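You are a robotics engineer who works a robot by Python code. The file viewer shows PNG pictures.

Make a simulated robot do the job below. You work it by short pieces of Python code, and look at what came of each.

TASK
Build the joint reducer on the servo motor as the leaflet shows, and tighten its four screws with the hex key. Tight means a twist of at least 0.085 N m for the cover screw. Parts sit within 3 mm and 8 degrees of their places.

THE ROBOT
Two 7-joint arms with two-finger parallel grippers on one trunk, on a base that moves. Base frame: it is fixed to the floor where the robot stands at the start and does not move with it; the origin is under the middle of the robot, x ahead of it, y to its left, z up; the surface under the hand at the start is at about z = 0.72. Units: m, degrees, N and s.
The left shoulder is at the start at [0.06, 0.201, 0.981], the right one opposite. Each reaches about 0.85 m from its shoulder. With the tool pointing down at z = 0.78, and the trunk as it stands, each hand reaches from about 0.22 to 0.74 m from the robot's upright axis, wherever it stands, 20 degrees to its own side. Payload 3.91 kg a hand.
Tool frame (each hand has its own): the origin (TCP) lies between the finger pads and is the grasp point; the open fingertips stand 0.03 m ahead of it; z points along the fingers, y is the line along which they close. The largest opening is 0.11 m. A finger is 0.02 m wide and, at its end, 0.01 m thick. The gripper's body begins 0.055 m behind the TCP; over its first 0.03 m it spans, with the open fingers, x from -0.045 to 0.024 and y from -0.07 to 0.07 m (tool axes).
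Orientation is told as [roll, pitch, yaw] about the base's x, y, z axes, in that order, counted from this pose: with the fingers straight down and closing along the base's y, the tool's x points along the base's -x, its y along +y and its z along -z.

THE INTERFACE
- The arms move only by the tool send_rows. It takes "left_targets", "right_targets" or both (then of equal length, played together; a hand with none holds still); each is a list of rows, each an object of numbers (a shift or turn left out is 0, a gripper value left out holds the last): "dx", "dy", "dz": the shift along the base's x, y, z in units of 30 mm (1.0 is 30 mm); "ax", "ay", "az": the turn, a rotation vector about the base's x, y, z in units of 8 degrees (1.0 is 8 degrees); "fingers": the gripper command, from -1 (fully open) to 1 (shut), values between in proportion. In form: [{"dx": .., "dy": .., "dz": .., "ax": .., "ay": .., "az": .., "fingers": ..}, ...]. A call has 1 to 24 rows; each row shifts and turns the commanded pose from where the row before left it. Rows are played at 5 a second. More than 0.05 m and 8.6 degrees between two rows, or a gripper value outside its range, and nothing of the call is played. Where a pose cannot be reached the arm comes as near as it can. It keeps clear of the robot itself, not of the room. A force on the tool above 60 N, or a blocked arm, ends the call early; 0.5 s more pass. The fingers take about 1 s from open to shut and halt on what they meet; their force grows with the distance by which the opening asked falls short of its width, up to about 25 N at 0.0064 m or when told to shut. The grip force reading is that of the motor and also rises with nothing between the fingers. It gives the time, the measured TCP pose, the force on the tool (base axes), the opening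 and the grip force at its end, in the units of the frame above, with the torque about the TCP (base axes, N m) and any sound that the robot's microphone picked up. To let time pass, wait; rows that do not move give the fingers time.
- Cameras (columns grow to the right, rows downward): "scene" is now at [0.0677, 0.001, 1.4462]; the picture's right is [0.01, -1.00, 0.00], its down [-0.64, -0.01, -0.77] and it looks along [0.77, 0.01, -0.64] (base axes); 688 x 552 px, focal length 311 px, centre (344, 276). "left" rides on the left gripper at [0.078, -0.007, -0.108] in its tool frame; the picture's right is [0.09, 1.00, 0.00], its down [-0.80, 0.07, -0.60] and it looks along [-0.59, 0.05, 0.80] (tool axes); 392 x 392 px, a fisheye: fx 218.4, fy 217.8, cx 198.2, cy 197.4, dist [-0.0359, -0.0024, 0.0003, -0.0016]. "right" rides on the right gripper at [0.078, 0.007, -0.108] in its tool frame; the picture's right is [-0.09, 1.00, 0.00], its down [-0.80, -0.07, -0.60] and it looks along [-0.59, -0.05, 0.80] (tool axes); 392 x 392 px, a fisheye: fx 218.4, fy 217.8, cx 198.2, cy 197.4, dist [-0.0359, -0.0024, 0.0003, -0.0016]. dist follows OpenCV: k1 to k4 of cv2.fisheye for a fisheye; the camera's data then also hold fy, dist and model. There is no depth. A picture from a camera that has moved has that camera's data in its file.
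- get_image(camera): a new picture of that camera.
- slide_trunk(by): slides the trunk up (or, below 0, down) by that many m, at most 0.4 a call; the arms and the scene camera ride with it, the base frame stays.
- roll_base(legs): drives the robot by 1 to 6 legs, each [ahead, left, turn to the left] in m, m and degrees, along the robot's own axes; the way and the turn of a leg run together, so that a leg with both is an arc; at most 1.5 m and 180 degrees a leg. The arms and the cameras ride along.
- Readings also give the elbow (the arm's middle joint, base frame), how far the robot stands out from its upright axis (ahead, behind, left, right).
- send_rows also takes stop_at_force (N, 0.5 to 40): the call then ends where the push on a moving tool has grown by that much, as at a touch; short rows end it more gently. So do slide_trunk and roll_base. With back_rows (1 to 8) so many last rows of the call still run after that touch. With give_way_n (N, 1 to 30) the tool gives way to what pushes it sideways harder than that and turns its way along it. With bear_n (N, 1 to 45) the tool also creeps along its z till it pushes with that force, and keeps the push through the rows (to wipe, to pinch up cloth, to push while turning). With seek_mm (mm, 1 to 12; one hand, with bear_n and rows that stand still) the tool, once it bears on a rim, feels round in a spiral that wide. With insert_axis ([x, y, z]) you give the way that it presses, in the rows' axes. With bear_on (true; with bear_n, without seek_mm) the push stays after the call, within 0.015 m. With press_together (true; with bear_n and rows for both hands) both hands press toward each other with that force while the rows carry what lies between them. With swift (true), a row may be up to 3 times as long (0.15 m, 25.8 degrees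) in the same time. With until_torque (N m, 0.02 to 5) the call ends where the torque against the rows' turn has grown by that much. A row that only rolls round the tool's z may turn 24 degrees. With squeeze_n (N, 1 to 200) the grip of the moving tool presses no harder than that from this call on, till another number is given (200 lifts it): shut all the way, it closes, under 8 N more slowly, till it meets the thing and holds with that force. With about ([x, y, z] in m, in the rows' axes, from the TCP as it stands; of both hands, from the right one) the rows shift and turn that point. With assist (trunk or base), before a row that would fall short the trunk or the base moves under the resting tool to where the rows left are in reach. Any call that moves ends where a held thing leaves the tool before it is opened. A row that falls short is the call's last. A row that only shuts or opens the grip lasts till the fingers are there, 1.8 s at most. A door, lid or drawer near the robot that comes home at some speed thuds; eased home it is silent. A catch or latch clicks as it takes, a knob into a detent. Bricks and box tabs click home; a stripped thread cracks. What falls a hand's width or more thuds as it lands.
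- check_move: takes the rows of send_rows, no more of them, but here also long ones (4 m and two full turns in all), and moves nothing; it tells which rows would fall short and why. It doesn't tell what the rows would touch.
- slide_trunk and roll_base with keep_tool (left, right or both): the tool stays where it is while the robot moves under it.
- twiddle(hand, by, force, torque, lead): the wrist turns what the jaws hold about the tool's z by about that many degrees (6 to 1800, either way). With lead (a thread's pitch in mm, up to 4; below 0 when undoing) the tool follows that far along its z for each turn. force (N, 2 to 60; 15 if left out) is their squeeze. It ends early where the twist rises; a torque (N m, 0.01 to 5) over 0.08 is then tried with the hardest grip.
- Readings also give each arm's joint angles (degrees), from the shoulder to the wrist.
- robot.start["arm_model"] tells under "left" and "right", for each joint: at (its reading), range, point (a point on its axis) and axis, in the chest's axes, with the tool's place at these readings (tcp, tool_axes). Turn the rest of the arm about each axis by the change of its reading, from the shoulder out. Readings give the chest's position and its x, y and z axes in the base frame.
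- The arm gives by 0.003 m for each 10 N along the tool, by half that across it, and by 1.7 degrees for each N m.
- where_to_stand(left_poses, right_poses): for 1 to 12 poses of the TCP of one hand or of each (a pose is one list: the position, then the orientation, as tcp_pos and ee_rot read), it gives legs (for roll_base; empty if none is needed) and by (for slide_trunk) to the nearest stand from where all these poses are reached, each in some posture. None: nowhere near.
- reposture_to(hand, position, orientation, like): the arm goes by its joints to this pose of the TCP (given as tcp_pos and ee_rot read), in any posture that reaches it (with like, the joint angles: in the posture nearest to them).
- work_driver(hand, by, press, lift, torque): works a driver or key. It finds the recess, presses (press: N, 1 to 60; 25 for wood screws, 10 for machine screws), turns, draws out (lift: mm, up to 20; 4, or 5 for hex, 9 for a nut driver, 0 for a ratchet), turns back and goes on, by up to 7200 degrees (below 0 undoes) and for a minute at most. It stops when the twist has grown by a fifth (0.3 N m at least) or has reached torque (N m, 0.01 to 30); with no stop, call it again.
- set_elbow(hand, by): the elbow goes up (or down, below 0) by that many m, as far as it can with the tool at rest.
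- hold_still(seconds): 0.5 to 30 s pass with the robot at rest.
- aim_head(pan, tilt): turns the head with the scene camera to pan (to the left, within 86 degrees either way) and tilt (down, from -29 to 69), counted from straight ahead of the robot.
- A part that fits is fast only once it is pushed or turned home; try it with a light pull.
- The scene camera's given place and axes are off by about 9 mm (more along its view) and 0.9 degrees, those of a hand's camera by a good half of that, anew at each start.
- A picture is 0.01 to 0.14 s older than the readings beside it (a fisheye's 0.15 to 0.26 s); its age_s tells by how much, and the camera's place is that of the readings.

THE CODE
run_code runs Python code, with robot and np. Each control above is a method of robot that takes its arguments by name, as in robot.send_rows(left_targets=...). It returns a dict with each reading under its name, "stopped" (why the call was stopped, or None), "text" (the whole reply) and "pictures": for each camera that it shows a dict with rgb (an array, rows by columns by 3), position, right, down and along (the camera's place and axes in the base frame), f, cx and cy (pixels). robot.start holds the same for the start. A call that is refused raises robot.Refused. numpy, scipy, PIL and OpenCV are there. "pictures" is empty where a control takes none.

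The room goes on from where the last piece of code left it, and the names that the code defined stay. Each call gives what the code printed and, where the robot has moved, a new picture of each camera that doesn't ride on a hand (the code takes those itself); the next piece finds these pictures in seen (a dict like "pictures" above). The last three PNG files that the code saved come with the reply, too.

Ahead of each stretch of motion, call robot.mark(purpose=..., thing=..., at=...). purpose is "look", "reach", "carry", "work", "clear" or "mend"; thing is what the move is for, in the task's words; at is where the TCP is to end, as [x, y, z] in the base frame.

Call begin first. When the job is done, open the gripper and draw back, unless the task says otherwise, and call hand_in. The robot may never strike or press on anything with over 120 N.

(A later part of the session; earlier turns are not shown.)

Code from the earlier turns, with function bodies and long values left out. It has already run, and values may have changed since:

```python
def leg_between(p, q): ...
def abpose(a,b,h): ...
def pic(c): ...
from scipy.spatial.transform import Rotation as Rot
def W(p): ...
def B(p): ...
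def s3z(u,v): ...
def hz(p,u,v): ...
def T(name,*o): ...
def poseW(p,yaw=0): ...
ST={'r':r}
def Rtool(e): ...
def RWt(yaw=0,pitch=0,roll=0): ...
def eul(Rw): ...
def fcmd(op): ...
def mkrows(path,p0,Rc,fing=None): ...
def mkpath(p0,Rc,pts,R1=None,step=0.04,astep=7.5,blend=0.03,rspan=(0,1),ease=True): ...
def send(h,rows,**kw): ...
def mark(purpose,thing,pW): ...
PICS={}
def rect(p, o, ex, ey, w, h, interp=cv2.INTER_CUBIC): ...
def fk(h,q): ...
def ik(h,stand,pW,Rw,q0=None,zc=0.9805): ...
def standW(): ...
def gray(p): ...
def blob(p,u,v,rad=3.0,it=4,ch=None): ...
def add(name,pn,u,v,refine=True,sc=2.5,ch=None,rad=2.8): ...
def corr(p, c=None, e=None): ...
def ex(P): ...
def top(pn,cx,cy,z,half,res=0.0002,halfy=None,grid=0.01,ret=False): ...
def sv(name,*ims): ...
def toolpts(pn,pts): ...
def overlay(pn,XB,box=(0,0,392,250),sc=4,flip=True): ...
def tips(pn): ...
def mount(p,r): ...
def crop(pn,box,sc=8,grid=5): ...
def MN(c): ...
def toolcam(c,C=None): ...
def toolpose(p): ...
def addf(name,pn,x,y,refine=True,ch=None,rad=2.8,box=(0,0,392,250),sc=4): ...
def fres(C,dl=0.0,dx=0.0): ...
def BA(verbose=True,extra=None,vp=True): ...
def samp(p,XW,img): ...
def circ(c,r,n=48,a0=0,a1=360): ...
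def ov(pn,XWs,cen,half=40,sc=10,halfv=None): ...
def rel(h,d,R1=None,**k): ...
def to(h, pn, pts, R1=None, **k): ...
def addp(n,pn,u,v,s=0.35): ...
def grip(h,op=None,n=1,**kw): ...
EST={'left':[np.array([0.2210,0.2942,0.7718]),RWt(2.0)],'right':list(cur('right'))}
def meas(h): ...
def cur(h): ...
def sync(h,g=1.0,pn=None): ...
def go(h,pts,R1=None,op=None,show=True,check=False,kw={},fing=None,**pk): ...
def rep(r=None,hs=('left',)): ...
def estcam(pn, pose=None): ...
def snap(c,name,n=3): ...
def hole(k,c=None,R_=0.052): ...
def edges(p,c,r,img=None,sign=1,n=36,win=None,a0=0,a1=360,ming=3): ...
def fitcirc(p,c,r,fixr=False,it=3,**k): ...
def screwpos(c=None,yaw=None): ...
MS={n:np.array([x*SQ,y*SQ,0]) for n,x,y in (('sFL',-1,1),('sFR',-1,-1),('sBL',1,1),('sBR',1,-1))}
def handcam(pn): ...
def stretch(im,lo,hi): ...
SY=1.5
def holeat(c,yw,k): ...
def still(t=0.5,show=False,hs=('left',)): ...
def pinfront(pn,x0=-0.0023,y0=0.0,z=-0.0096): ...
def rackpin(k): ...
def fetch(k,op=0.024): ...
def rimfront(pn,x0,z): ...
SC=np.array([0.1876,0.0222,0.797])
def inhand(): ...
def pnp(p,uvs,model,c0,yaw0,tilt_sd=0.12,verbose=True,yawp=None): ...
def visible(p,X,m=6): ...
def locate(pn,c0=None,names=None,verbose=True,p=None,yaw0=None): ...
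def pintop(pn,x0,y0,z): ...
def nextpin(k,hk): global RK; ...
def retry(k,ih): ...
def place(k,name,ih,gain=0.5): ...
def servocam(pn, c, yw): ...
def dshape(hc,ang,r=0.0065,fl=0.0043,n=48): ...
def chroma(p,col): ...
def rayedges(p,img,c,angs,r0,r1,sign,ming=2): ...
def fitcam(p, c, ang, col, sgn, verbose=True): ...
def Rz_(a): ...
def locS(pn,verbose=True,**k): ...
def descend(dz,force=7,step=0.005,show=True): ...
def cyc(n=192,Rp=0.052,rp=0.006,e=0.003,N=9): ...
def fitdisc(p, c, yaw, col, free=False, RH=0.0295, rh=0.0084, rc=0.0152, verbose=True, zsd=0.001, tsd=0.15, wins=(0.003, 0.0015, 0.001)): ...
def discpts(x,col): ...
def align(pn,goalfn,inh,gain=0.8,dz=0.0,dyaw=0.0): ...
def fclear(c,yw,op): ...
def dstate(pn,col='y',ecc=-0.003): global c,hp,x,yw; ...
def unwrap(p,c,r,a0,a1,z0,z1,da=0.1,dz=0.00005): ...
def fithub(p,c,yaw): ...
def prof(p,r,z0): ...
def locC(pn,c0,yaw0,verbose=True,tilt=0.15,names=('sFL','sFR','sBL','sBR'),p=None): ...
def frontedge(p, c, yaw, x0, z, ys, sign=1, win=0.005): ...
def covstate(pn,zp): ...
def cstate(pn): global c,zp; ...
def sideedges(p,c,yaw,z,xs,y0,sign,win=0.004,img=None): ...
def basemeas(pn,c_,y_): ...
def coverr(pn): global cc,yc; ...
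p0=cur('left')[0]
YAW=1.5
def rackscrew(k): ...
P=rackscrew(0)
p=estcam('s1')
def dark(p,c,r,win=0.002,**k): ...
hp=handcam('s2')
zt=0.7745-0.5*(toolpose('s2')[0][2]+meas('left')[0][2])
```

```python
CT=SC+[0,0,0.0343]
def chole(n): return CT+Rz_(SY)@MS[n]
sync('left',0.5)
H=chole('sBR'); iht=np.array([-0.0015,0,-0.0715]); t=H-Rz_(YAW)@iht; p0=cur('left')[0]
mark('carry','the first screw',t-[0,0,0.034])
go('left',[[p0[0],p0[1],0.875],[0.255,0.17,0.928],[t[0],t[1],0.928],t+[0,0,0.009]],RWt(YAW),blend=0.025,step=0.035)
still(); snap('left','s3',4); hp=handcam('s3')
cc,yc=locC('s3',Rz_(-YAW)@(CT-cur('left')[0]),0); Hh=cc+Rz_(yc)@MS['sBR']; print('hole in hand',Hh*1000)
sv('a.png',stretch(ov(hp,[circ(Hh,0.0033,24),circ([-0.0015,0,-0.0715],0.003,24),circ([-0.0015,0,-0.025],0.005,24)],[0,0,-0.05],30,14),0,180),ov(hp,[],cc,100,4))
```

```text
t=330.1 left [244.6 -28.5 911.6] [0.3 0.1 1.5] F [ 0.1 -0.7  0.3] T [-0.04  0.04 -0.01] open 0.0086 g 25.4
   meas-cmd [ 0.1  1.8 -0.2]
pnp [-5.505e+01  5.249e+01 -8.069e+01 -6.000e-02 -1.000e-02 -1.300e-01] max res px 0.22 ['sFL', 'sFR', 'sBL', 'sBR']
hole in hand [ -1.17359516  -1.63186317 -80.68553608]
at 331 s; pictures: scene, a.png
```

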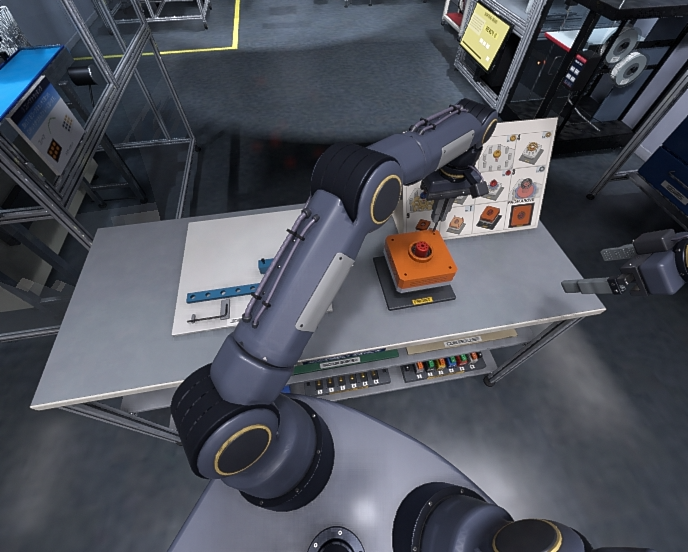

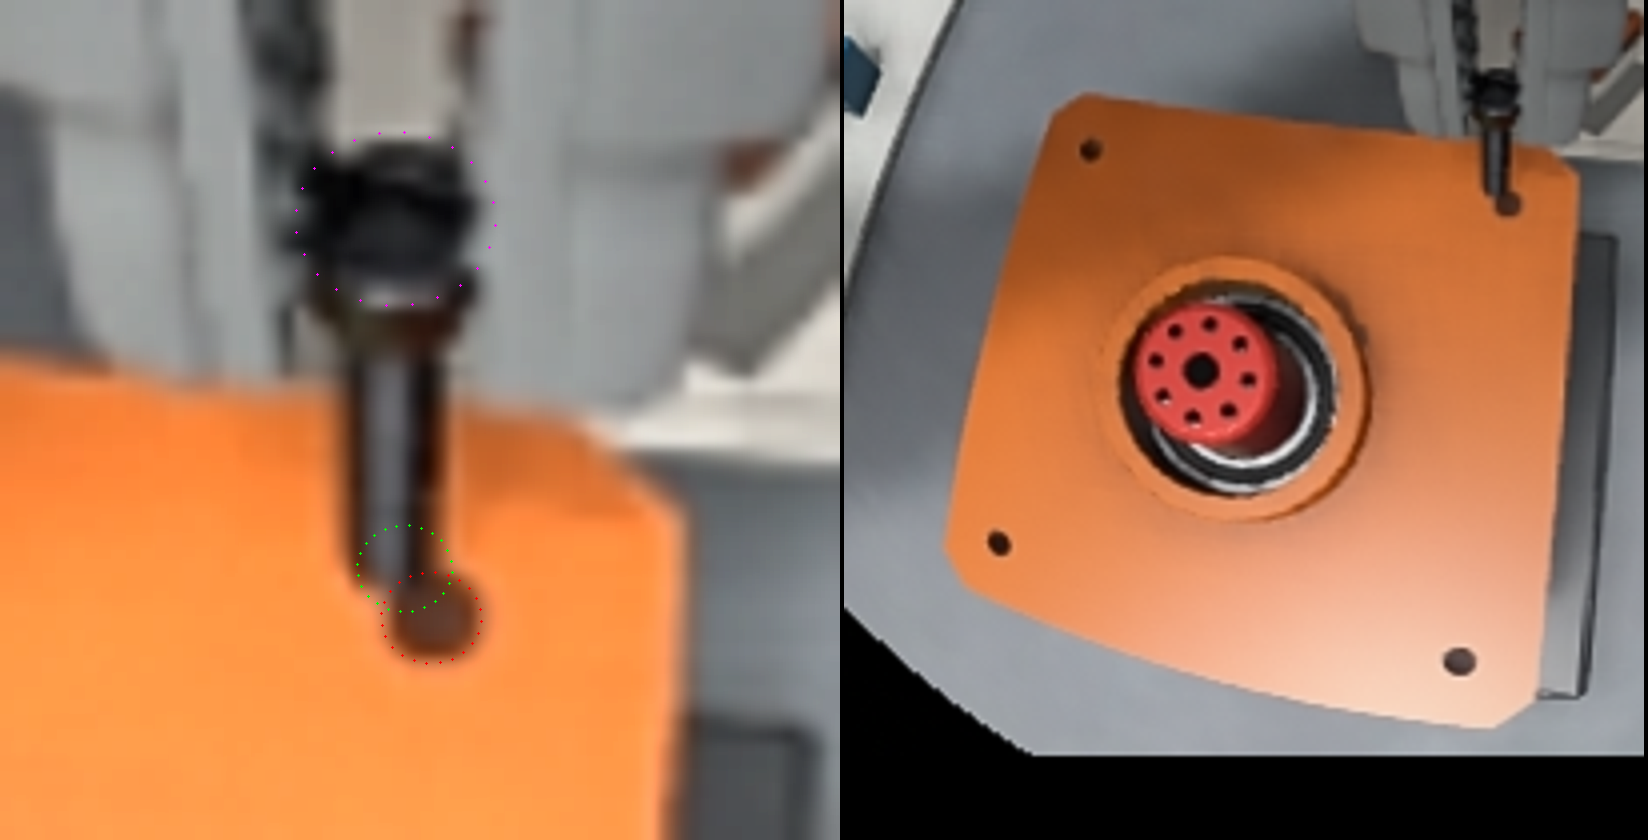

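```python
def shanky(hp,x0,z,y0=0):
    ys_=np.linspace(-0.007,0.007,141)+y0; X=np.stack([0*ys_+x0,ys_,0*ys_+z],-1); I=samp(hp,X,hp['rgb'][...,0].astype(float)); G=np.gradient(I)
    a=G[:70].argmin(); b=70+G[70:].argmax(); return (ys_[a]+ys_[b])/2,ys_[b]-ys_[a]
print([np.round(np.array(shanky(hp,-0.0013,z))*1000,2) for z in (-0.05,-0.055,-0.06,-0.065)])
iht=np.array([-0.0012,0.0006,-0.0715])
align('s3',Hh,iht,0.8,-0.0068)
still(); snap('left','s4',3); hp=handcam('s4'); cc,yc=locC('s4',cc+[0,0.0018,0.0068],0,names=('sFL','sFR','sBL')); Hh=cc+Rz_(yc)@MS['sBR']; print('hole in hand',Hh*1000)
sv('a.png',stretch(ov(hp,[circ(Hh,0.0033,24),circ(iht,0.003,24)],[0,0,-0.06],20,20),0,200))
```

```text
[array([0.4, 5.8]), array([0.5, 5.8]), array([0.6, 5.8]), array([0.75, 5.9 ])]
pnp [-5.572e+01  5.451e+01 -7.489e+01  0.000e+00 -1.000e-02 -1.900e-01] max res px 0.04 ['sFL', 'sFR', 'sBL']
hole in hand [ -1.90014096   0.33592402 -74.88600218]
at 332 s; pictures: scene, a.png
```

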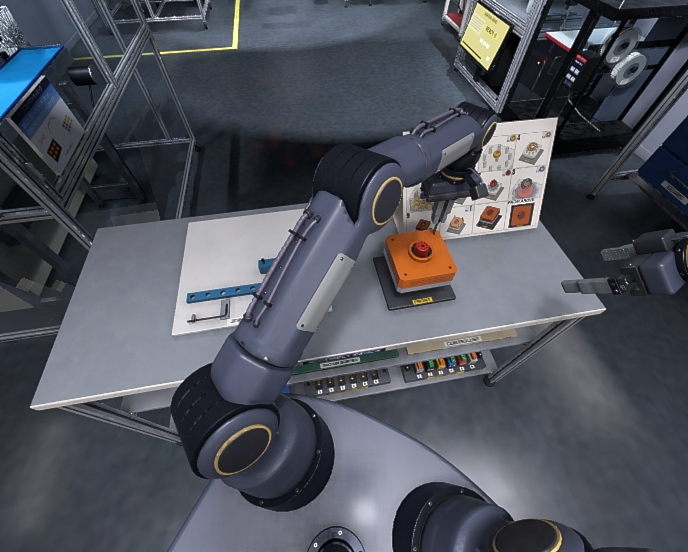

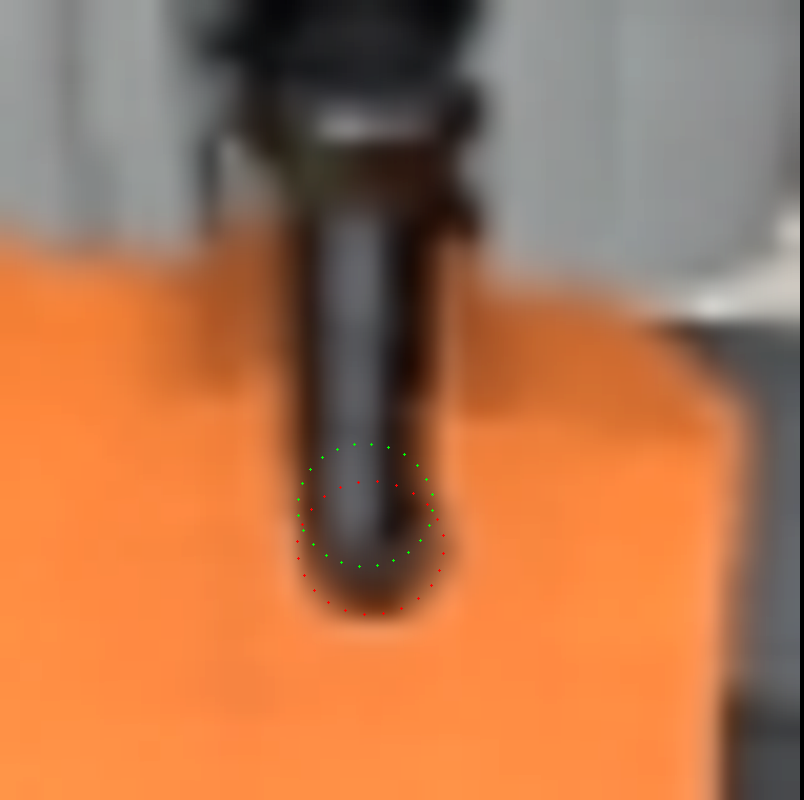

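```python
def descend2(steps,force=4,lat=(0,0)):
    p1,R1=cur('left'); pts=[]; z=p1[2]
    for s_ in steps: z-=s_; pts.append((np.array([p1[0]+lat[0],p1[1]+lat[1],z]),R1))
    r=send('left',mkrows(pts,p1,R1),stop_at_force=force)
    EST['left']=[np.array([pts[-1][0][0],pts[-1][0][1],meas('left')[0][2] if r['stopped'] else z]),R1]; rep(r); return r
iht=np.array([-0.0012,0.00085,-0.0715])
align('s4',Hh,iht,0.7,-0.001)
descend2([0.002]*4+[0.005]*5+[0.0025]*5)
snap('left','s5',3); hp=handcam('s5'); cc,yc=locC('s5',Rz_(-YAW)@(CT-cur('left')[0]),0,names=('sFL','sFR','sBL')); Hh=cc+Rz_(yc)@MS['sBR']; print('hole in hand',Hh*1000)
snap('right','rr',3)
sv('a.png',stretch(ov(hp,[circ(Hh,0.0033,24),circ([-0.0015,0,-0.025],0.005,24)],[0,0,-0.04],25,16),0,200),ov('rr',[],SC+[0,0,0.03],50,8))
```

```text
STOPPED: stopped in row 12 (left hand): the force on the tool changed by as much as was asked; the commanded pose now lies on the row's line, as far along as the tool got
t=335.1 left [245.6 -30.3 868.1] [0.5 0.3 1.6] F [-1.5  1.8 -3.4] T [0.05 0.02 0.04] open 0.0086 g 25.2
  >> stopped in row 12 (left hand): the force on the tool changed by as much as was asked; the commanded pose now lies on the row's line, as far along as the tool got
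pnp [-55.83  54.37 -36.64   0.    -0.    -0.18] max res px 0.00 ['sFR', 'sBL']
hole in hand [ -1.99868335   0.19736157 -36.63572312]
at 335 s; pictures: scene, a.png
```

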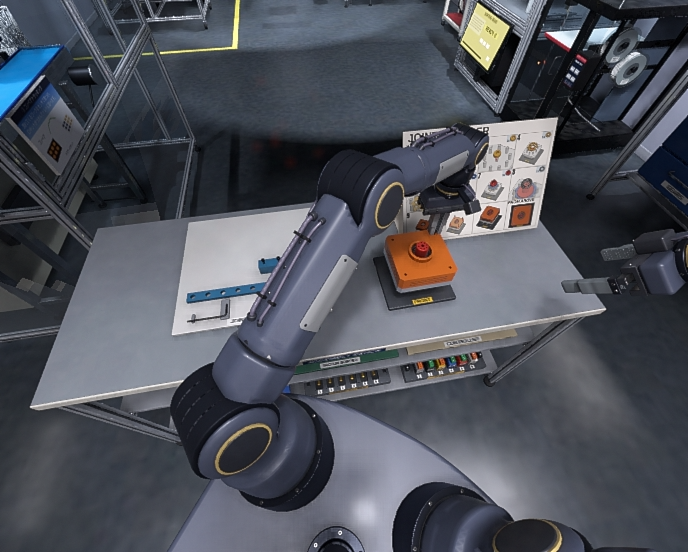

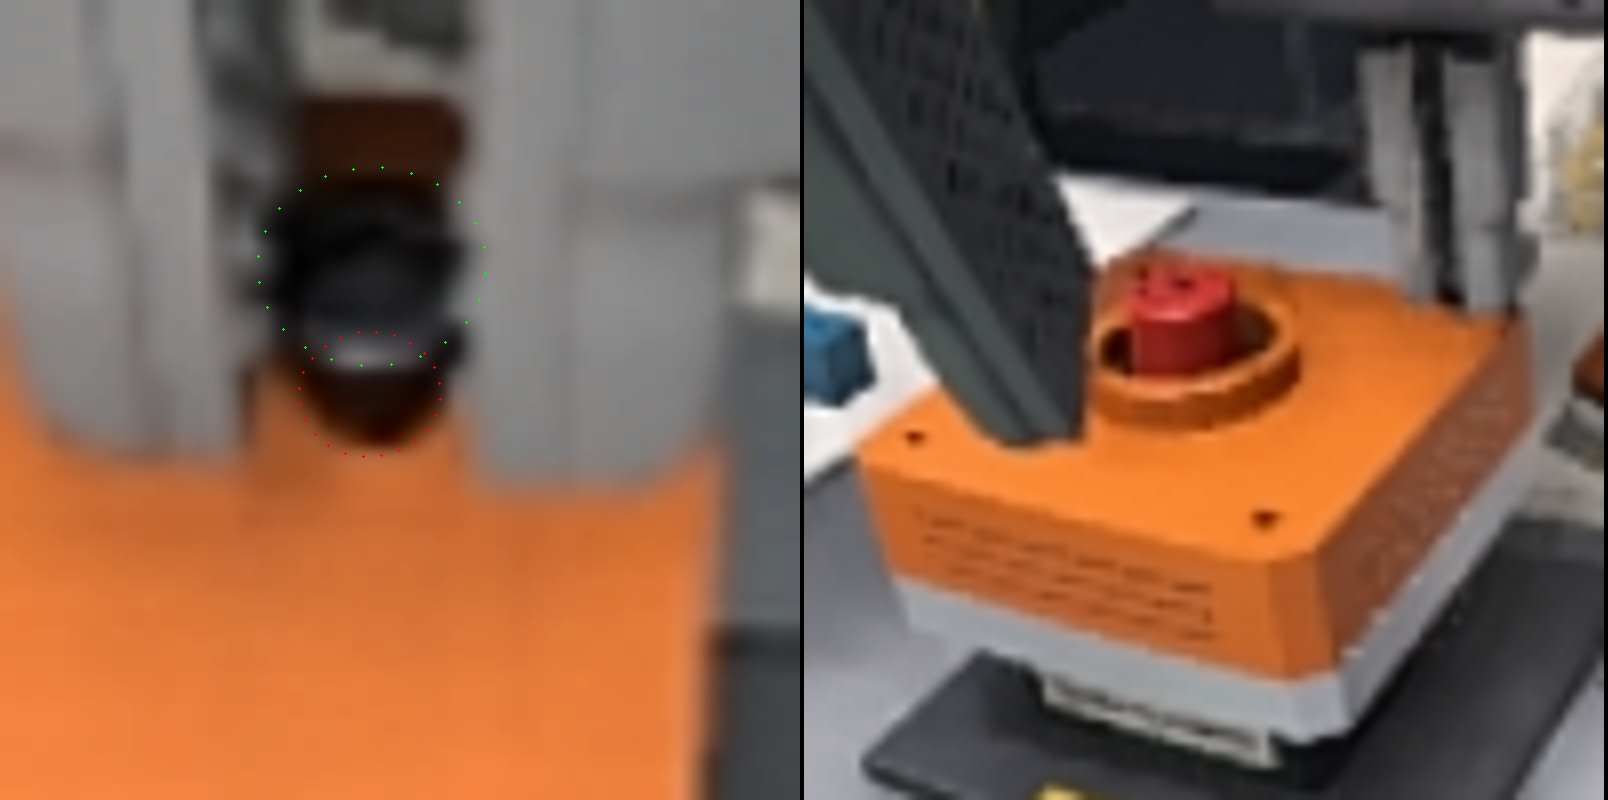

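```python
mark('work','the first screw',chole('sBR')+[0,0,0.033])
r=send('left',[dict(fingers=fcmd(0.017))]); still(); rep(); sync('left'); 
snap('left','s6',3); hp=handcam('s6'); cc,yc=locC('s6',cc,0,names=('sFL','sFR','sBL')); Hh=cc+Rz_(yc)@MS['sBR']; print('hole in hand',Hh*1000)
sv('a.png',stretch(ov(hp,[circ(Hh,0.0033,24),circ(Hh+[0,0,0.0116],0.005,24)],[0,0,-0.04],25,16),0,200))
pos,Rt=cur('left'); d=Rz_(YAW)@Hh
go('left',pos+[0.85*d[0],0.85*d[1],Hh[2]+0.0362],RWt(YAW))
r=robot.twiddle(hand='left',by=1440,force=12,lead=1.0); ST['r']=r; rep(r); sync('left'); print(r['left_joint angles'])
still(); snap('left','s7',3); sv('b.png',overlay('s7',None))
```

```text
t=336.4 left [244.6 -31.8 868.8] [ 0.1 -0.1  1.6] F [0.3 0.2 0.1] T [-0.   -0.02  0.01] open 0.0177 g 0.1
pnp [-55.94  56.76 -37.89  -0.     0.    -0.21] max res px 0.00 ['sFR', 'sBL']
hole in hand [ -2.13491734   2.5703108  -37.89065558]
t=336.8 left [242.8 -30.  867.4] [ 0.1 -0.1  1.6] F [ 0.1 -0.1  0. ] T [-0.02  0.04  0.01] open 0.0177 g 0.1
   meas-cmd [ 0.1 -0.3  0.3]
t=404.7 left [243.9 -30.6 865.4] [ -0.6   0.  141. ] F [0.1 0.8 0.1] T [-0.01 -0.01 -0.02] open 0.0158 g 0.1
  >> fingers rolled: 1300.0 | strokes: 8
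[-10.3, 66.1, 17.0, 44.7, -35.7, 79.7, -156.2]
at 405 s; pictures: scene, a.png, b.png
```

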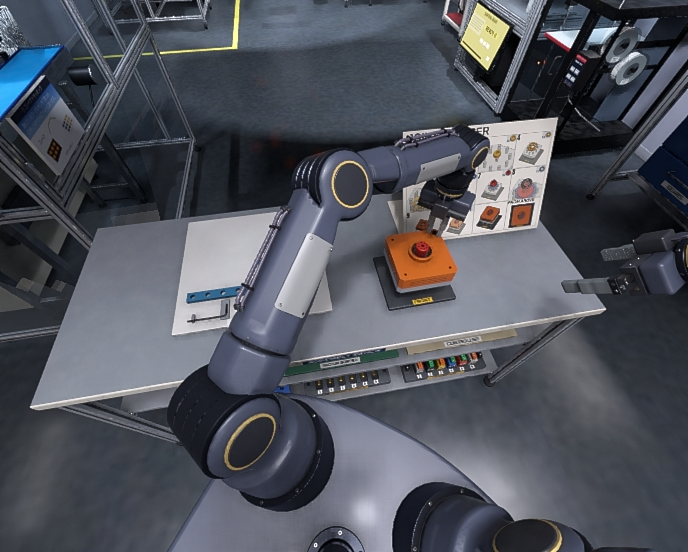

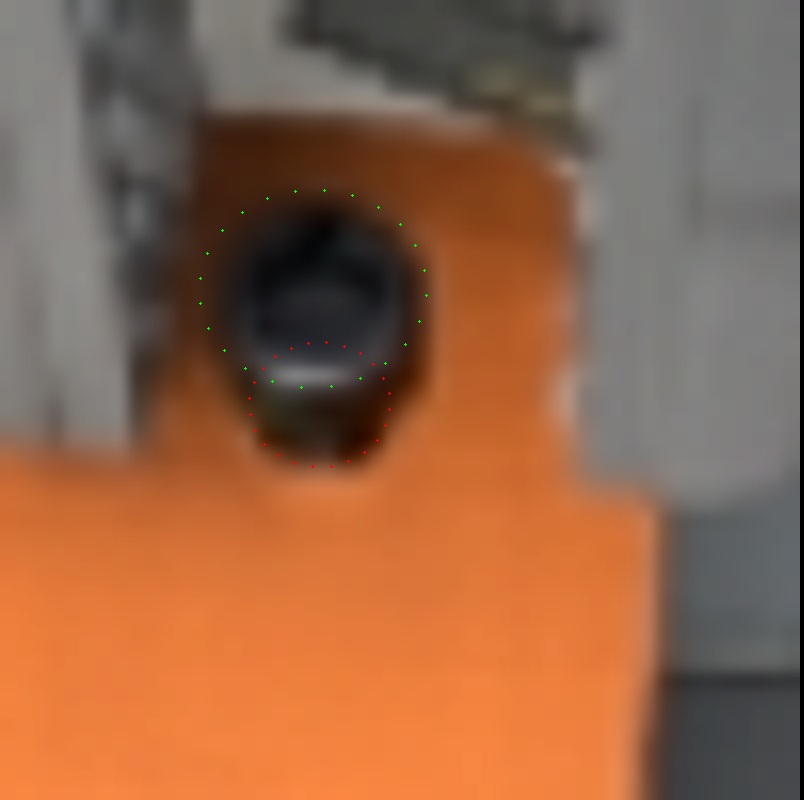

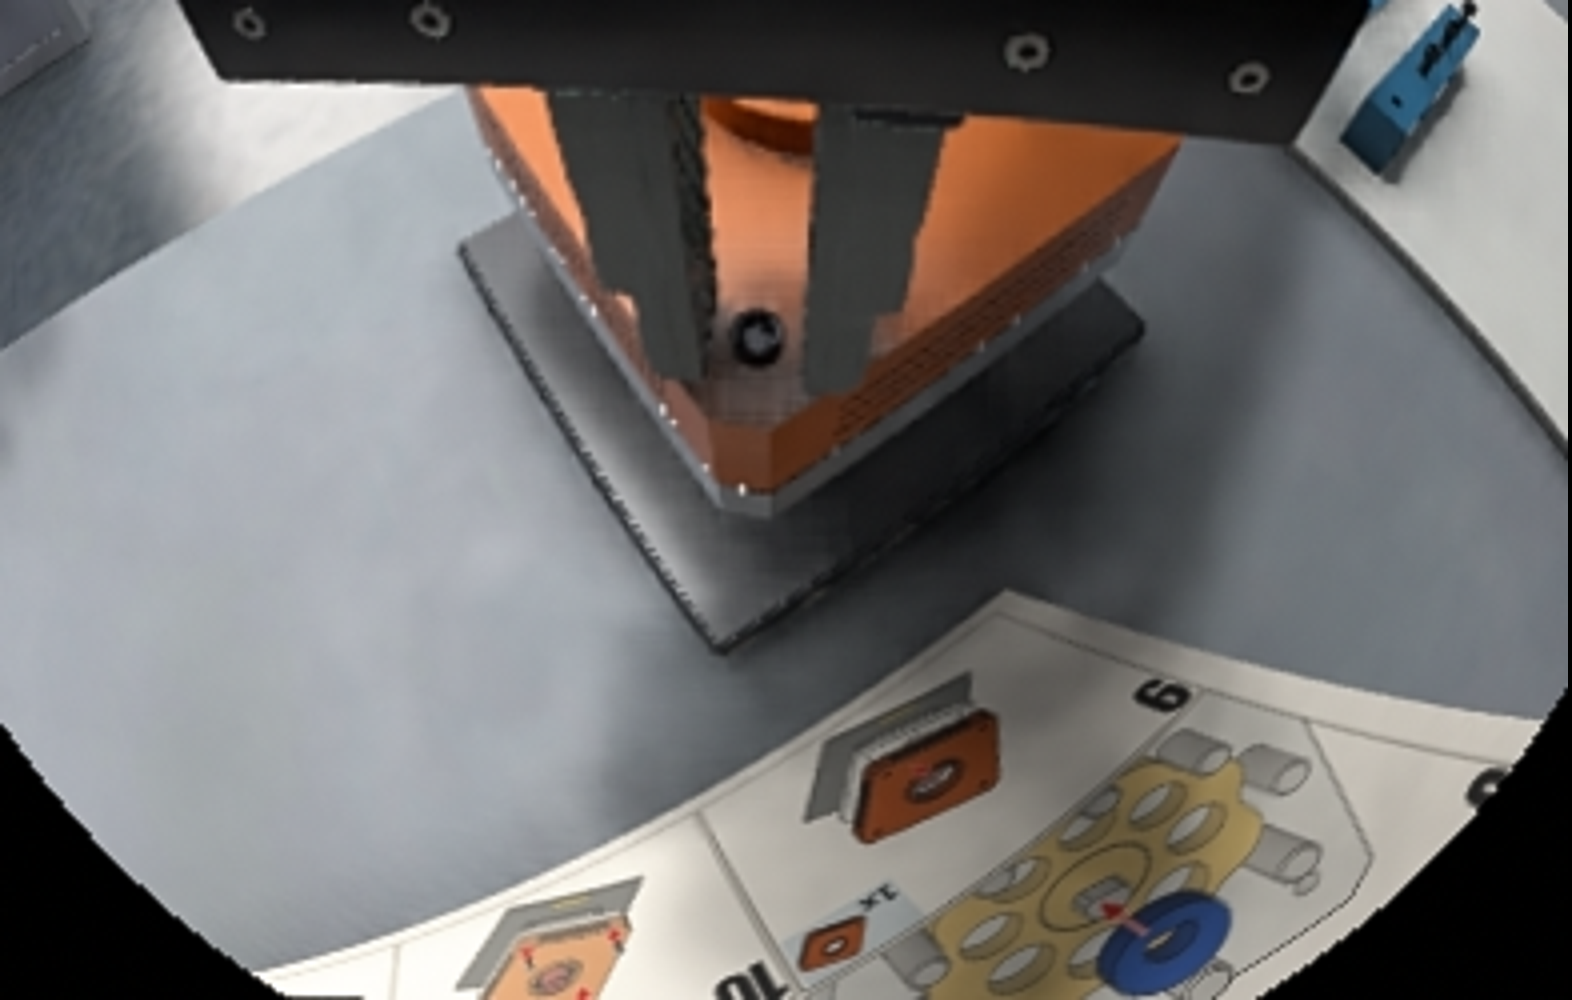

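```python
print(ST['r']['text'][-300:])
zc=0.8313-0.5*(toolpose('s7')[0][2]+meas('left')[0][2]); print(zc)
y=eul(toolpose('s7')[1])[2]; 
Rs=Rz_(y-SY); pc=estcam('s7',(np.array([0.054,-0.054,-zc]),Rs@RWt(0)))
sv('a.png',top(pc,0.054,-0.054,0,0.022,0.00006,grid=0.005),stretch(ov(handcam('s7'),[],[0,0,-0.03],18,20),0,160))
# the cover's half width from an earlier picture
hp3=handcam('s3'); c3,y3=locC('s3',[-0.055,0.0525,-0.0807],0,verbose=False)
sv('b.png',top(servocam('s3',c3,y3),0.054,0.054,0,0.022,0.00006,grid=0.005),top(servocam('s3',c3,y3),-0.054,-0.054,0,0.022,0.00006,grid=0.005))
```

```text
1.2453]
trunk travel left (down, up): [-0.425, 0.165]
robot x, y, heading: [1.3212, -0.1341, 130.1]
stands out: [0.741, 0.287, 0.287, 0.461]
chest position: [1.3208, -0.1329, 0.9804]
chest axes: [[-0.644, 0.765, -0.0025], [-0.765, -0.644, 0.0008], [-0.001, 0.0024, 1.0]]
head pan, tilt: [25.0, 55.0]
-0.03427136860235536
at 405 s; pictures: a.png, b.png
```

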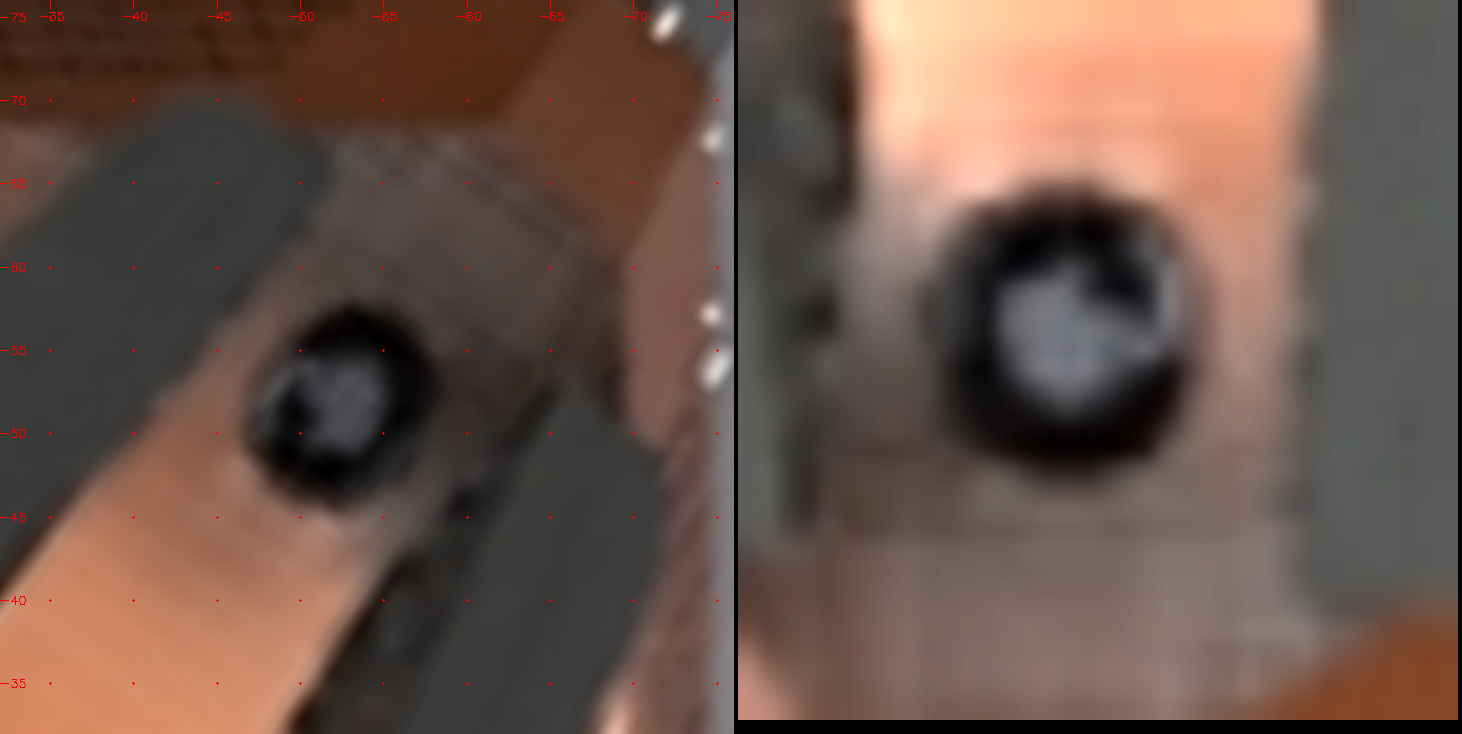

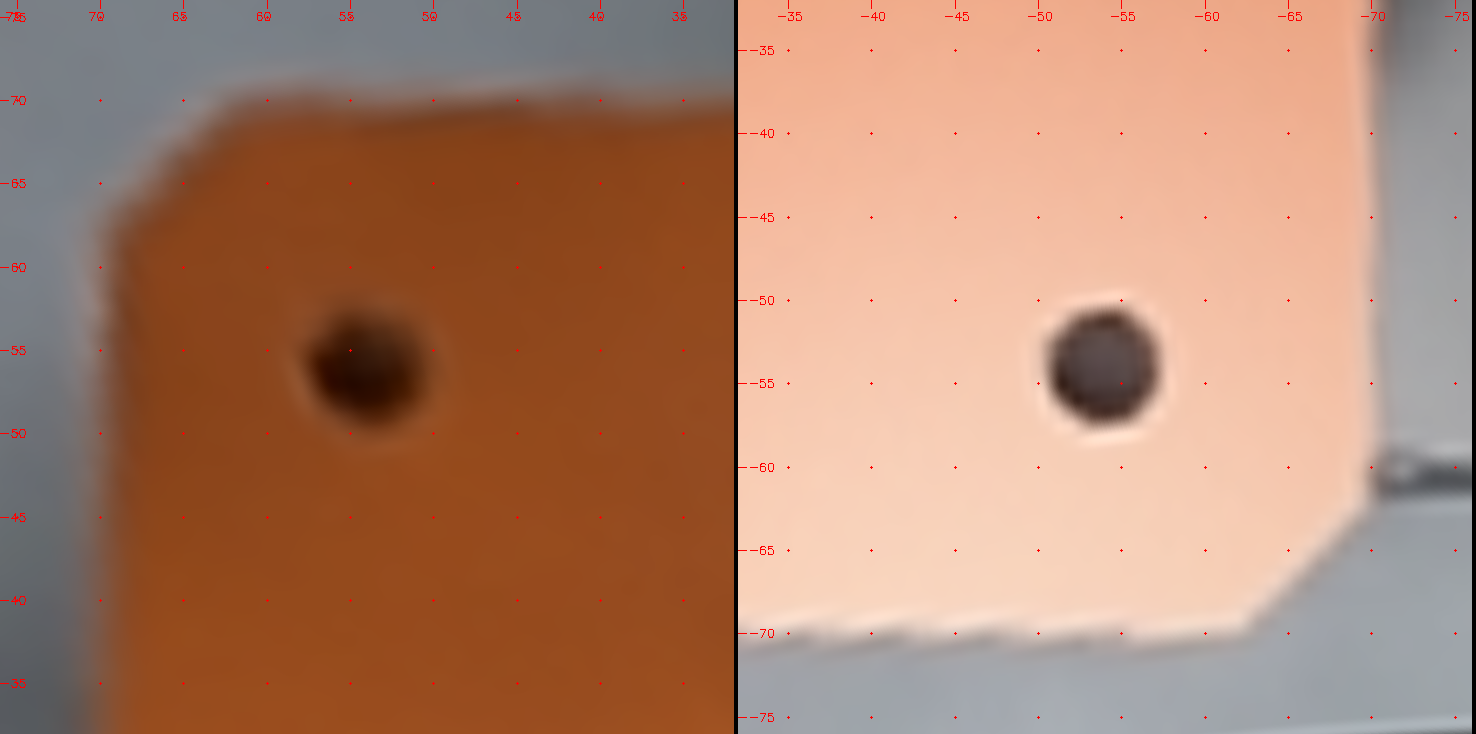

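```python
def yawgo(pts,y0,y1,op=None,fing=None,rspan=(0.1,0.92),step=0.04,blend=0.022,astep=8.2,show=True):
    # a path with a given winding of the wrist
    p0,Rc=cur('left'); n=abs(y1-y0)/astep/(rspan[1]-rspan[0])
    Lh=sum(np.linalg.norm(np.array(b)-np.array(a)) for a,b in zip([p0]+list(pts[:-1]),pts))
    path=mkpath(p0,Rc,pts,None,step=min(step,Lh/max(n,1)),blend=blend); N=len(path)
    tilt=Rot.from_matrix(Rc@RWt(y0).T).as_rotvec(); out=[]
    for i,(q,_) in enumerate(path):
        s_=np.clip(((i+1)/N-rspan[0])/(rspan[1]-rspan[0]),0,1)
        out.append((q,Rot.from_rotvec(tilt*(1-s_)).as_matrix()@RWt(y0+(y1-y0)*s_)))
    f=[fing(q) for q,_ in out] if fing else (None if op is None else fcmd(op))
    r=send('left',mkrows(out,p0,Rc,f)); EST['left']=[out[-1][0].copy(),out[-1][1].copy()]
    e=meas('left')[0]-EST['left'][0]
    if r['stopped'] or np.linalg.norm(e)>0.0035: sync('left')
    if show: rep(r); print('   meas-cmd',(e*1000).round(1),'j7',r['left_joint angles'][6])
    return r
def wound():
    # the hand's yaw with its winding, from joint 7
    y=eul(meas('left')[1])[2]; j=ST['r']['left_joint angles']; g=j[6]+j[0]-50
    return y+360*round((g-y)/360)
def fetchscrew(k,name,yp=-88.5):
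    p0=cur('left')[0]; y0=wound(); print('from yaw',y0)
    mark('clear','the screw just set',p0+[0,0,0.04]); P=rackscrew(k); mark('reach',name,[*P,0.799])
    yawgo([[p0[0],p0[1],0.91],[0.5*(p0[0]+P[0]),0.17,0.905],[*P,0.85],[*P,0.811]],y0,yp,op=0.022)
    still(); snap('left','s1',3); sync('left',0.4); sync('left',0.4,'s1'); PICS['s1']['est']=cur('left')
    hp=handcam('s1'); zt=0.7745-cur('left')[0][2]; g=Rz_(-yp)@np.array([*(P-cur('left')[0][:2]),zt])
    return hp,g
def headfit(hp,g,r=0.0049,h=0.0055,show=None):
    # dark silhouette of a head: top circle at g, bottom circle h lower
    img=gray(hp) if show is None else show; best=None; g=np.array(g,float)
    cam=W(hp['position']); dv=g-cam; az=np.degrees(np.arctan2(dv[1],dv[0]))
    S=[]
    for dx in np.arange(-0.004,0.0041,0.0004):
        for dy in np.arange(-0.004,0.0041,0.0004):
            c_=g+[dx,dy,0]; o=samp(hp,circ(c_,r+0.0007,14,az-100,az+114),img); i=samp(hp,circ(c_,r-0.0007,14,az-100,az+114),img)
            S.append((np.mean(np.log((o+5)/(i+5))),dx,dy))
    _,dx,dy=max(S); o=fitcirc(hp,g+[dx,dy,0],r,fixr=True,img=np.log(img+5)*40,n=24,a0=az-100,a1=az+108,win=0.0012,ming=1)
    return o[0]
hp,g=fetchscrew(1,'the second screw'); hc=headfit(hp,g); print(g*1000,hc*1000)
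sv('a.png',stretch(ov(hp,[circ(hc,0.0049,24),circ(g,0.0049,12)],g,30,14),0,180))
```

```text
from yaw -218.99999999999997
t=410.4 left [275.5 329.6 810.9] [  0.4  -0.1 -88.3] F [-0.5 -0.3  0.2] T [ 0.02 -0.01 -0.01] open 0.0219 g 0.0
   meas-cmd [-1.3 -0.3 -0.1] j7 -62.1
[  0.05327501   1.31795326 -35.71456565] [ -2.43065426   1.84889441 -35.71456565]
at 411 s; pictures: scene, a.png
```

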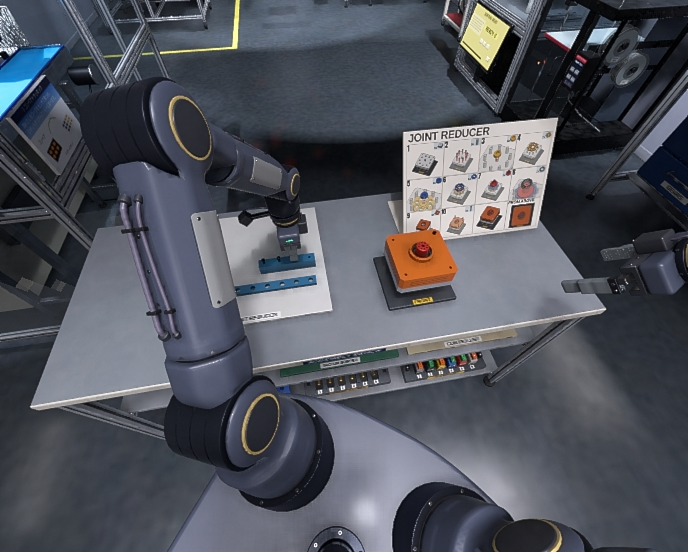

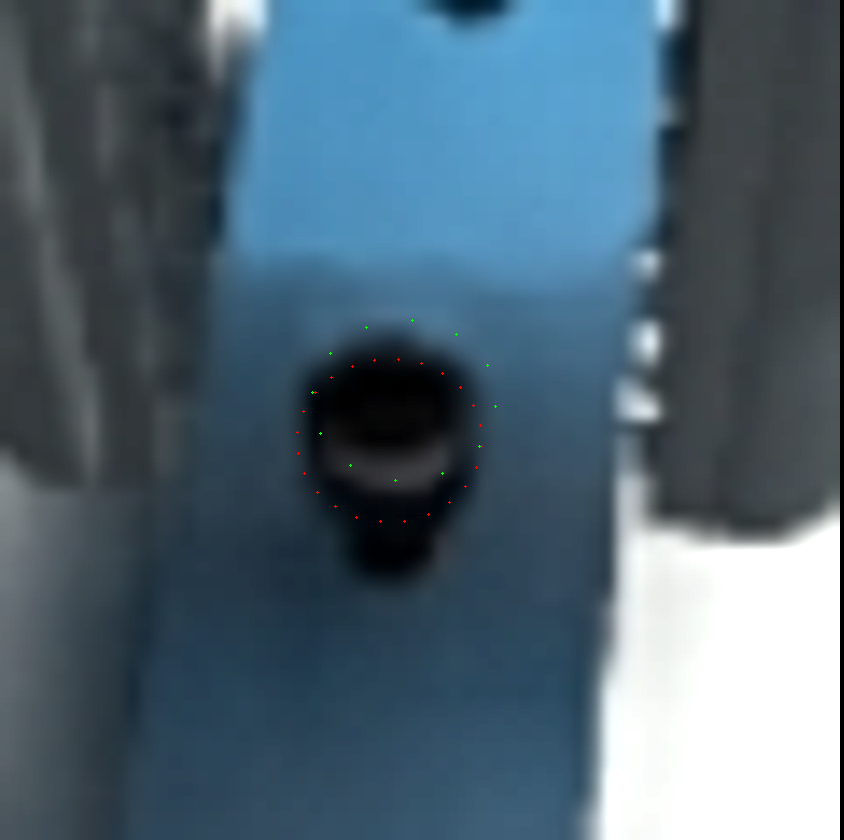

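```python
import inspect
hp=handcam('s1'); gg=np.array([-0.0007,0.0018,g[2]])
im=ov(hp,[circ(gg,0.0049,24),circ(gg-[0,0,0.0055],0.0049,24)],gg,half=30,sc=12)
sv('a.png',im,overlay('s1',None,box=(0,0,392,392),sc=2))
print(cur('left')[0],g)
```

```text
[0.27549242 0.32991577 0.81021457] [ 5.32750089e-05  1.31795326e-03 -3.57145656e-02]
at 411 s; pictures: a.png
```

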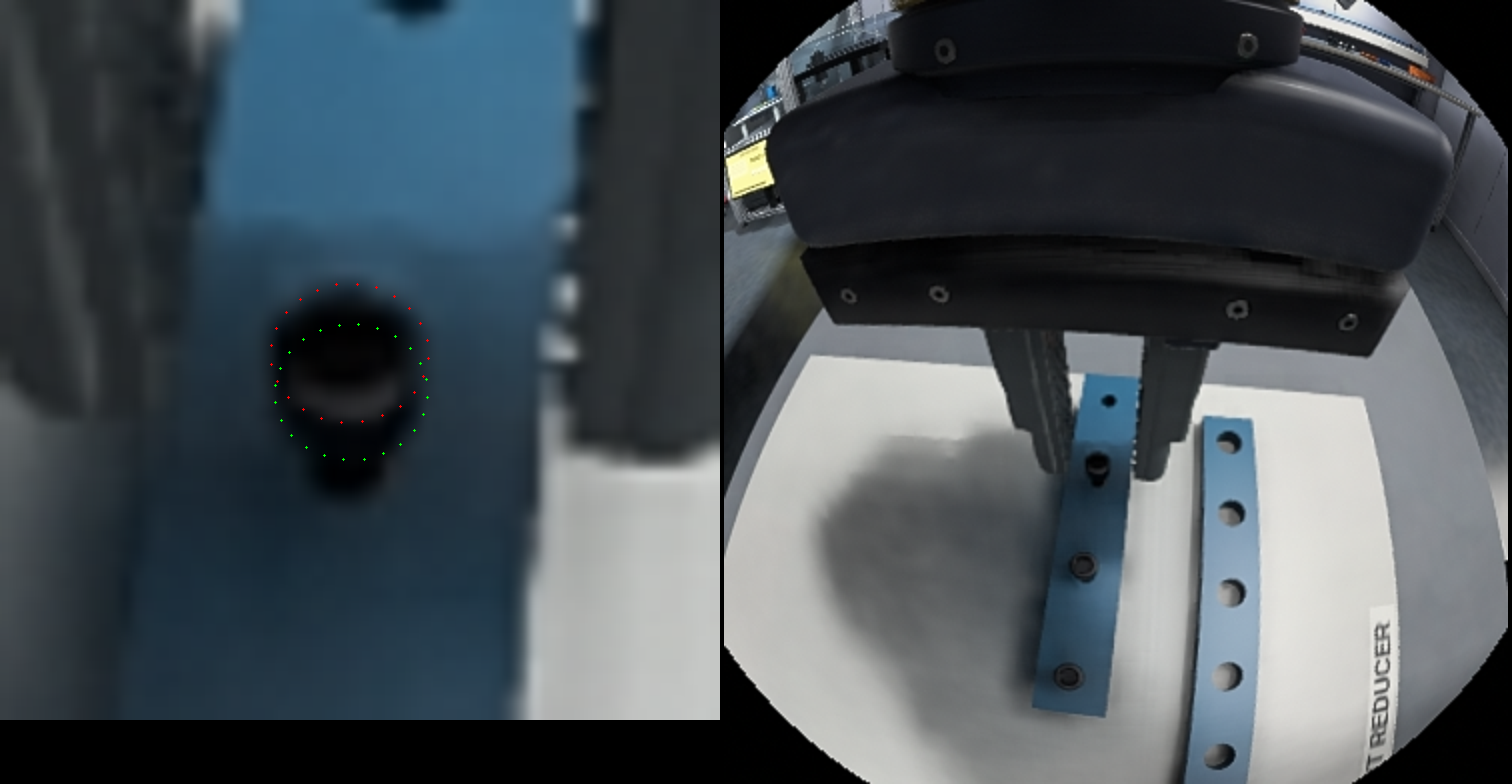

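```python
P=rackscrew(1)
mark('reach','screw 2',[*P,0.799])
align('s1',np.array([-0.0009,0.0018,0]),np.zeros(3),0.8,0.7992-cur('left')[0][2])
grip('left'); still(); snap('left','s2',3)
hp=handcam('s2'); gg=np.array([0,0,-0.025])
sv('a.png',ov(hp,[circ(gg,0.0049,24),circ(gg-[0,0,0.0055],0.0049,24)],gg,half=30,sc=12))
```

```text
t=412.2 left [275.2 328.3 801. ] [  0.4   0.  -88.3] F [ 0.2  0.1 -1. ] T [0.03 0.01 0.04] open 0.0089 g 24.9
at 413 s; pictures: scene, a.png
```

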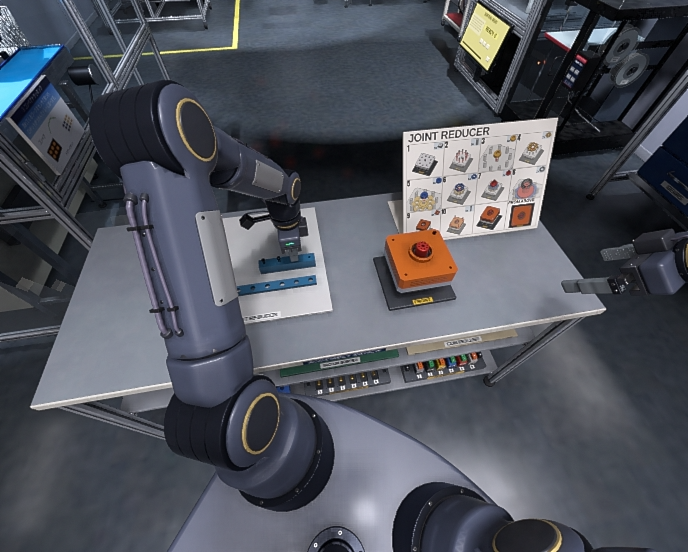

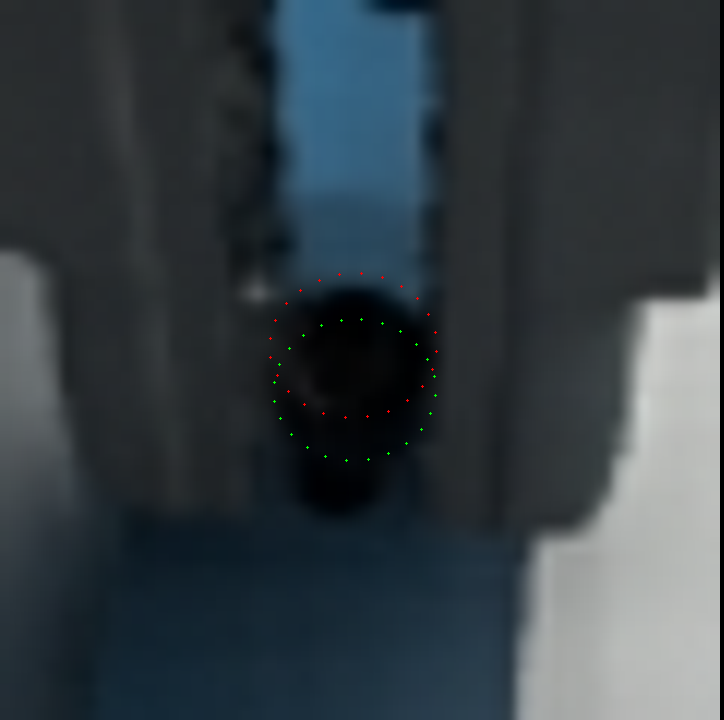

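```python
def carryscrew(name,hole,yaw=1.5):
    H=chole(hole); p0=cur('left')[0]; y0=wound()
    mark('carry',name,[H[0],H[1],0.868])
    yawgo([[p0[0],p0[1],0.885],[0.5*(p0[0]+H[0]),0.19,0.928],[H[0],H[1],0.928],[H[0],H[1],0.9118]],y0,yaw,rspan=(0.28,0.9))
    still(); snap('left','s3',3); sync('left',0.4); sync('left',0.4,'s3'); PICS['s3']['est']=cur('left')
def meashole(pn,hole,names,yaw=None):
    pos,Rt=cur('left'); y=eul(Rt)[2]
    c0=Rz_(-y)@(CT-pos); c,yw=locC(pn,c0,SY-y,names=names)
    return c+Rz_(yw)@MS[hole],c,yw
carryscrew('screw 2','sBL')
Hh,c,yw=meashole('s3','sBL',('sFL','sFR','sBL'))
hp=handcam('s3'); print('hole',Hh*1000,c*1000,yw)
for z in (-0.04,-0.05,-0.06,-0.067): print(z,np.array(shanky(hp,-0.0008,z))*1000)
tip=np.array([-0.0008,0,-0.0715])
sv('a.png',ov(hp,[circ(Hh,0.0033,20),circ(tip,0.0029,20)],tip,half=35,sc=10),overlay('s3',None,box=(0,0,392,392),sc=2))
```

```text
t=417.7 left [240.5  77.6 912.4] [0.1 0.2 1.4] F [ 0.1 -0.1  0.2] T [-0.01 -0.01  0.03] open 0.0088 g 25.6
   meas-cmd [0.3 0.  0.6] j7 44.3
pnp [-5.406e+01 -5.424e+01 -8.156e+01  7.000e-02 -4.000e-02 -5.000e-02] max res px 0.05 ['sFL', 'sFR', 'sBL']
hole [-1.57218258e-02 -2.82306147e-01 -8.15640063e+01] [-54.05928322 -54.23870958 -81.56400632] -0.046238739842647966
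-0.04 [2.25 9.5 ]
-0.05 [0.45 5.7 ]
-0.06 [0.6 5.6]
-0.067 [0.9 5.4]
at 418 s; pictures: scene, a.png
```

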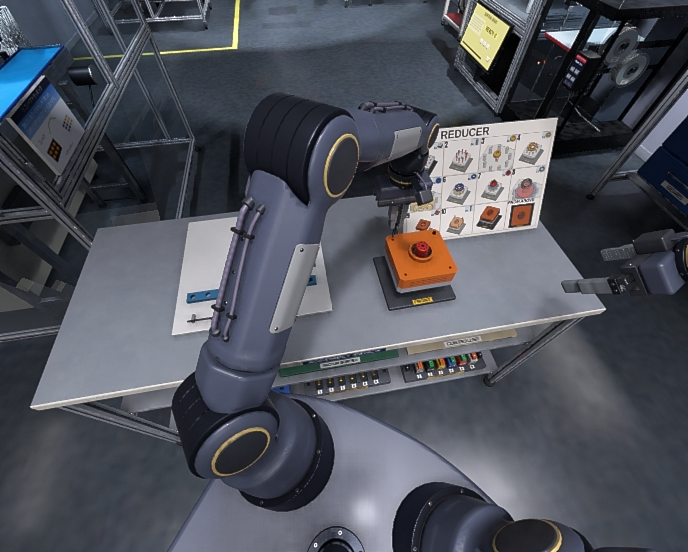

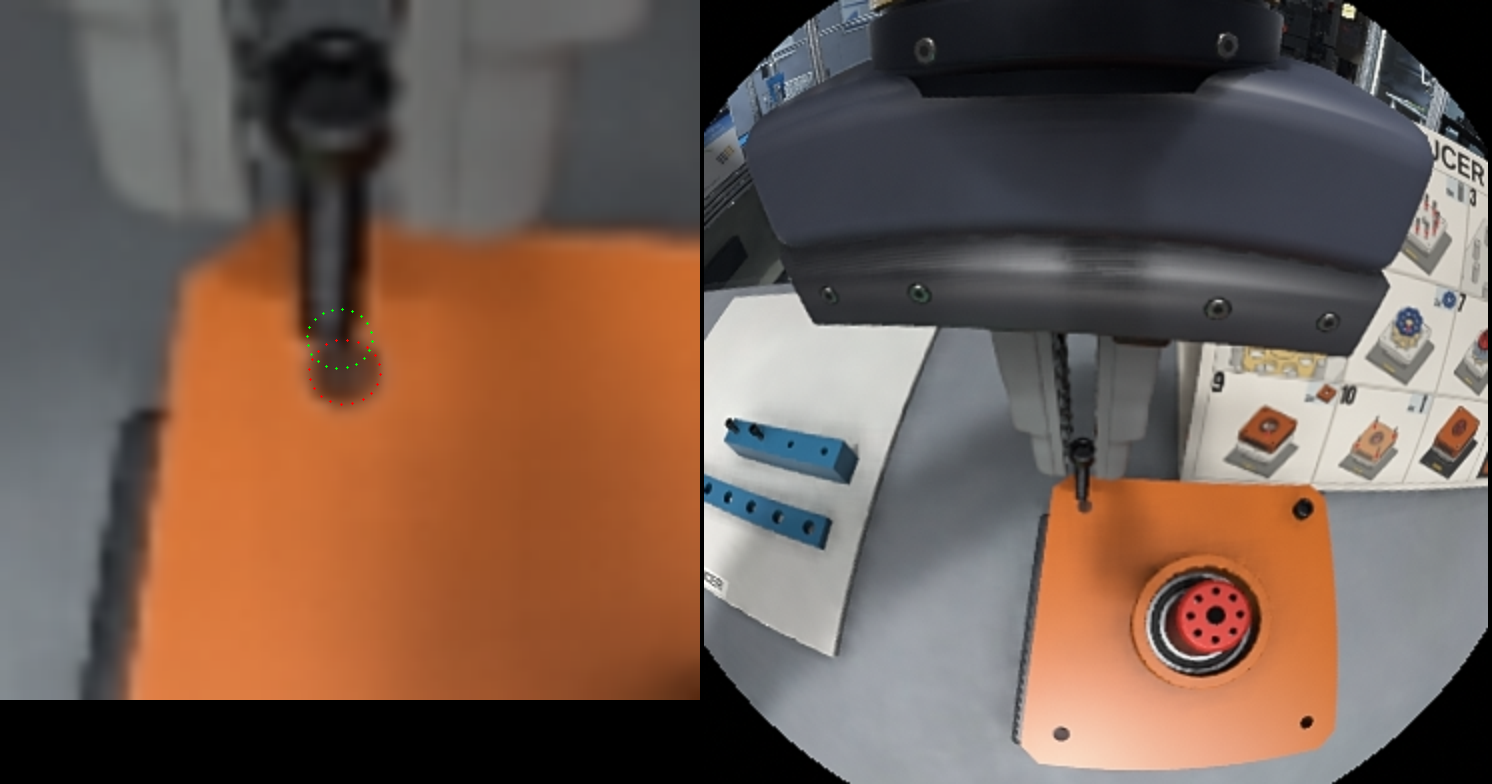

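```python
print([k for k in PICS if k[0] in 'st'])
im1=ov(hp,[],tip,half=14,sc=24)
im2=ov(hp,[circ(Hh,0.0033,20),circ([-0.0008,0.0009,-0.0715],0.0029,20)],tip,half=14,sc=24)
sv('a.png',im1,im2)
H1=c+Rz_(yw)@MS['sBR']
sv('b.png',ov(hp,[],H1,half=14,sc=24),ov(hp,[circ(H1,0.0049,24),circ(H1+[0,0,0.006],0.0049,24)],H1,half=14,sc=24))
```

```text
['s3', 's0', 's4', 's5', 't', 's1', 's2', 's6', 's7']
at 418 s; pictures: a.png, b.png
```

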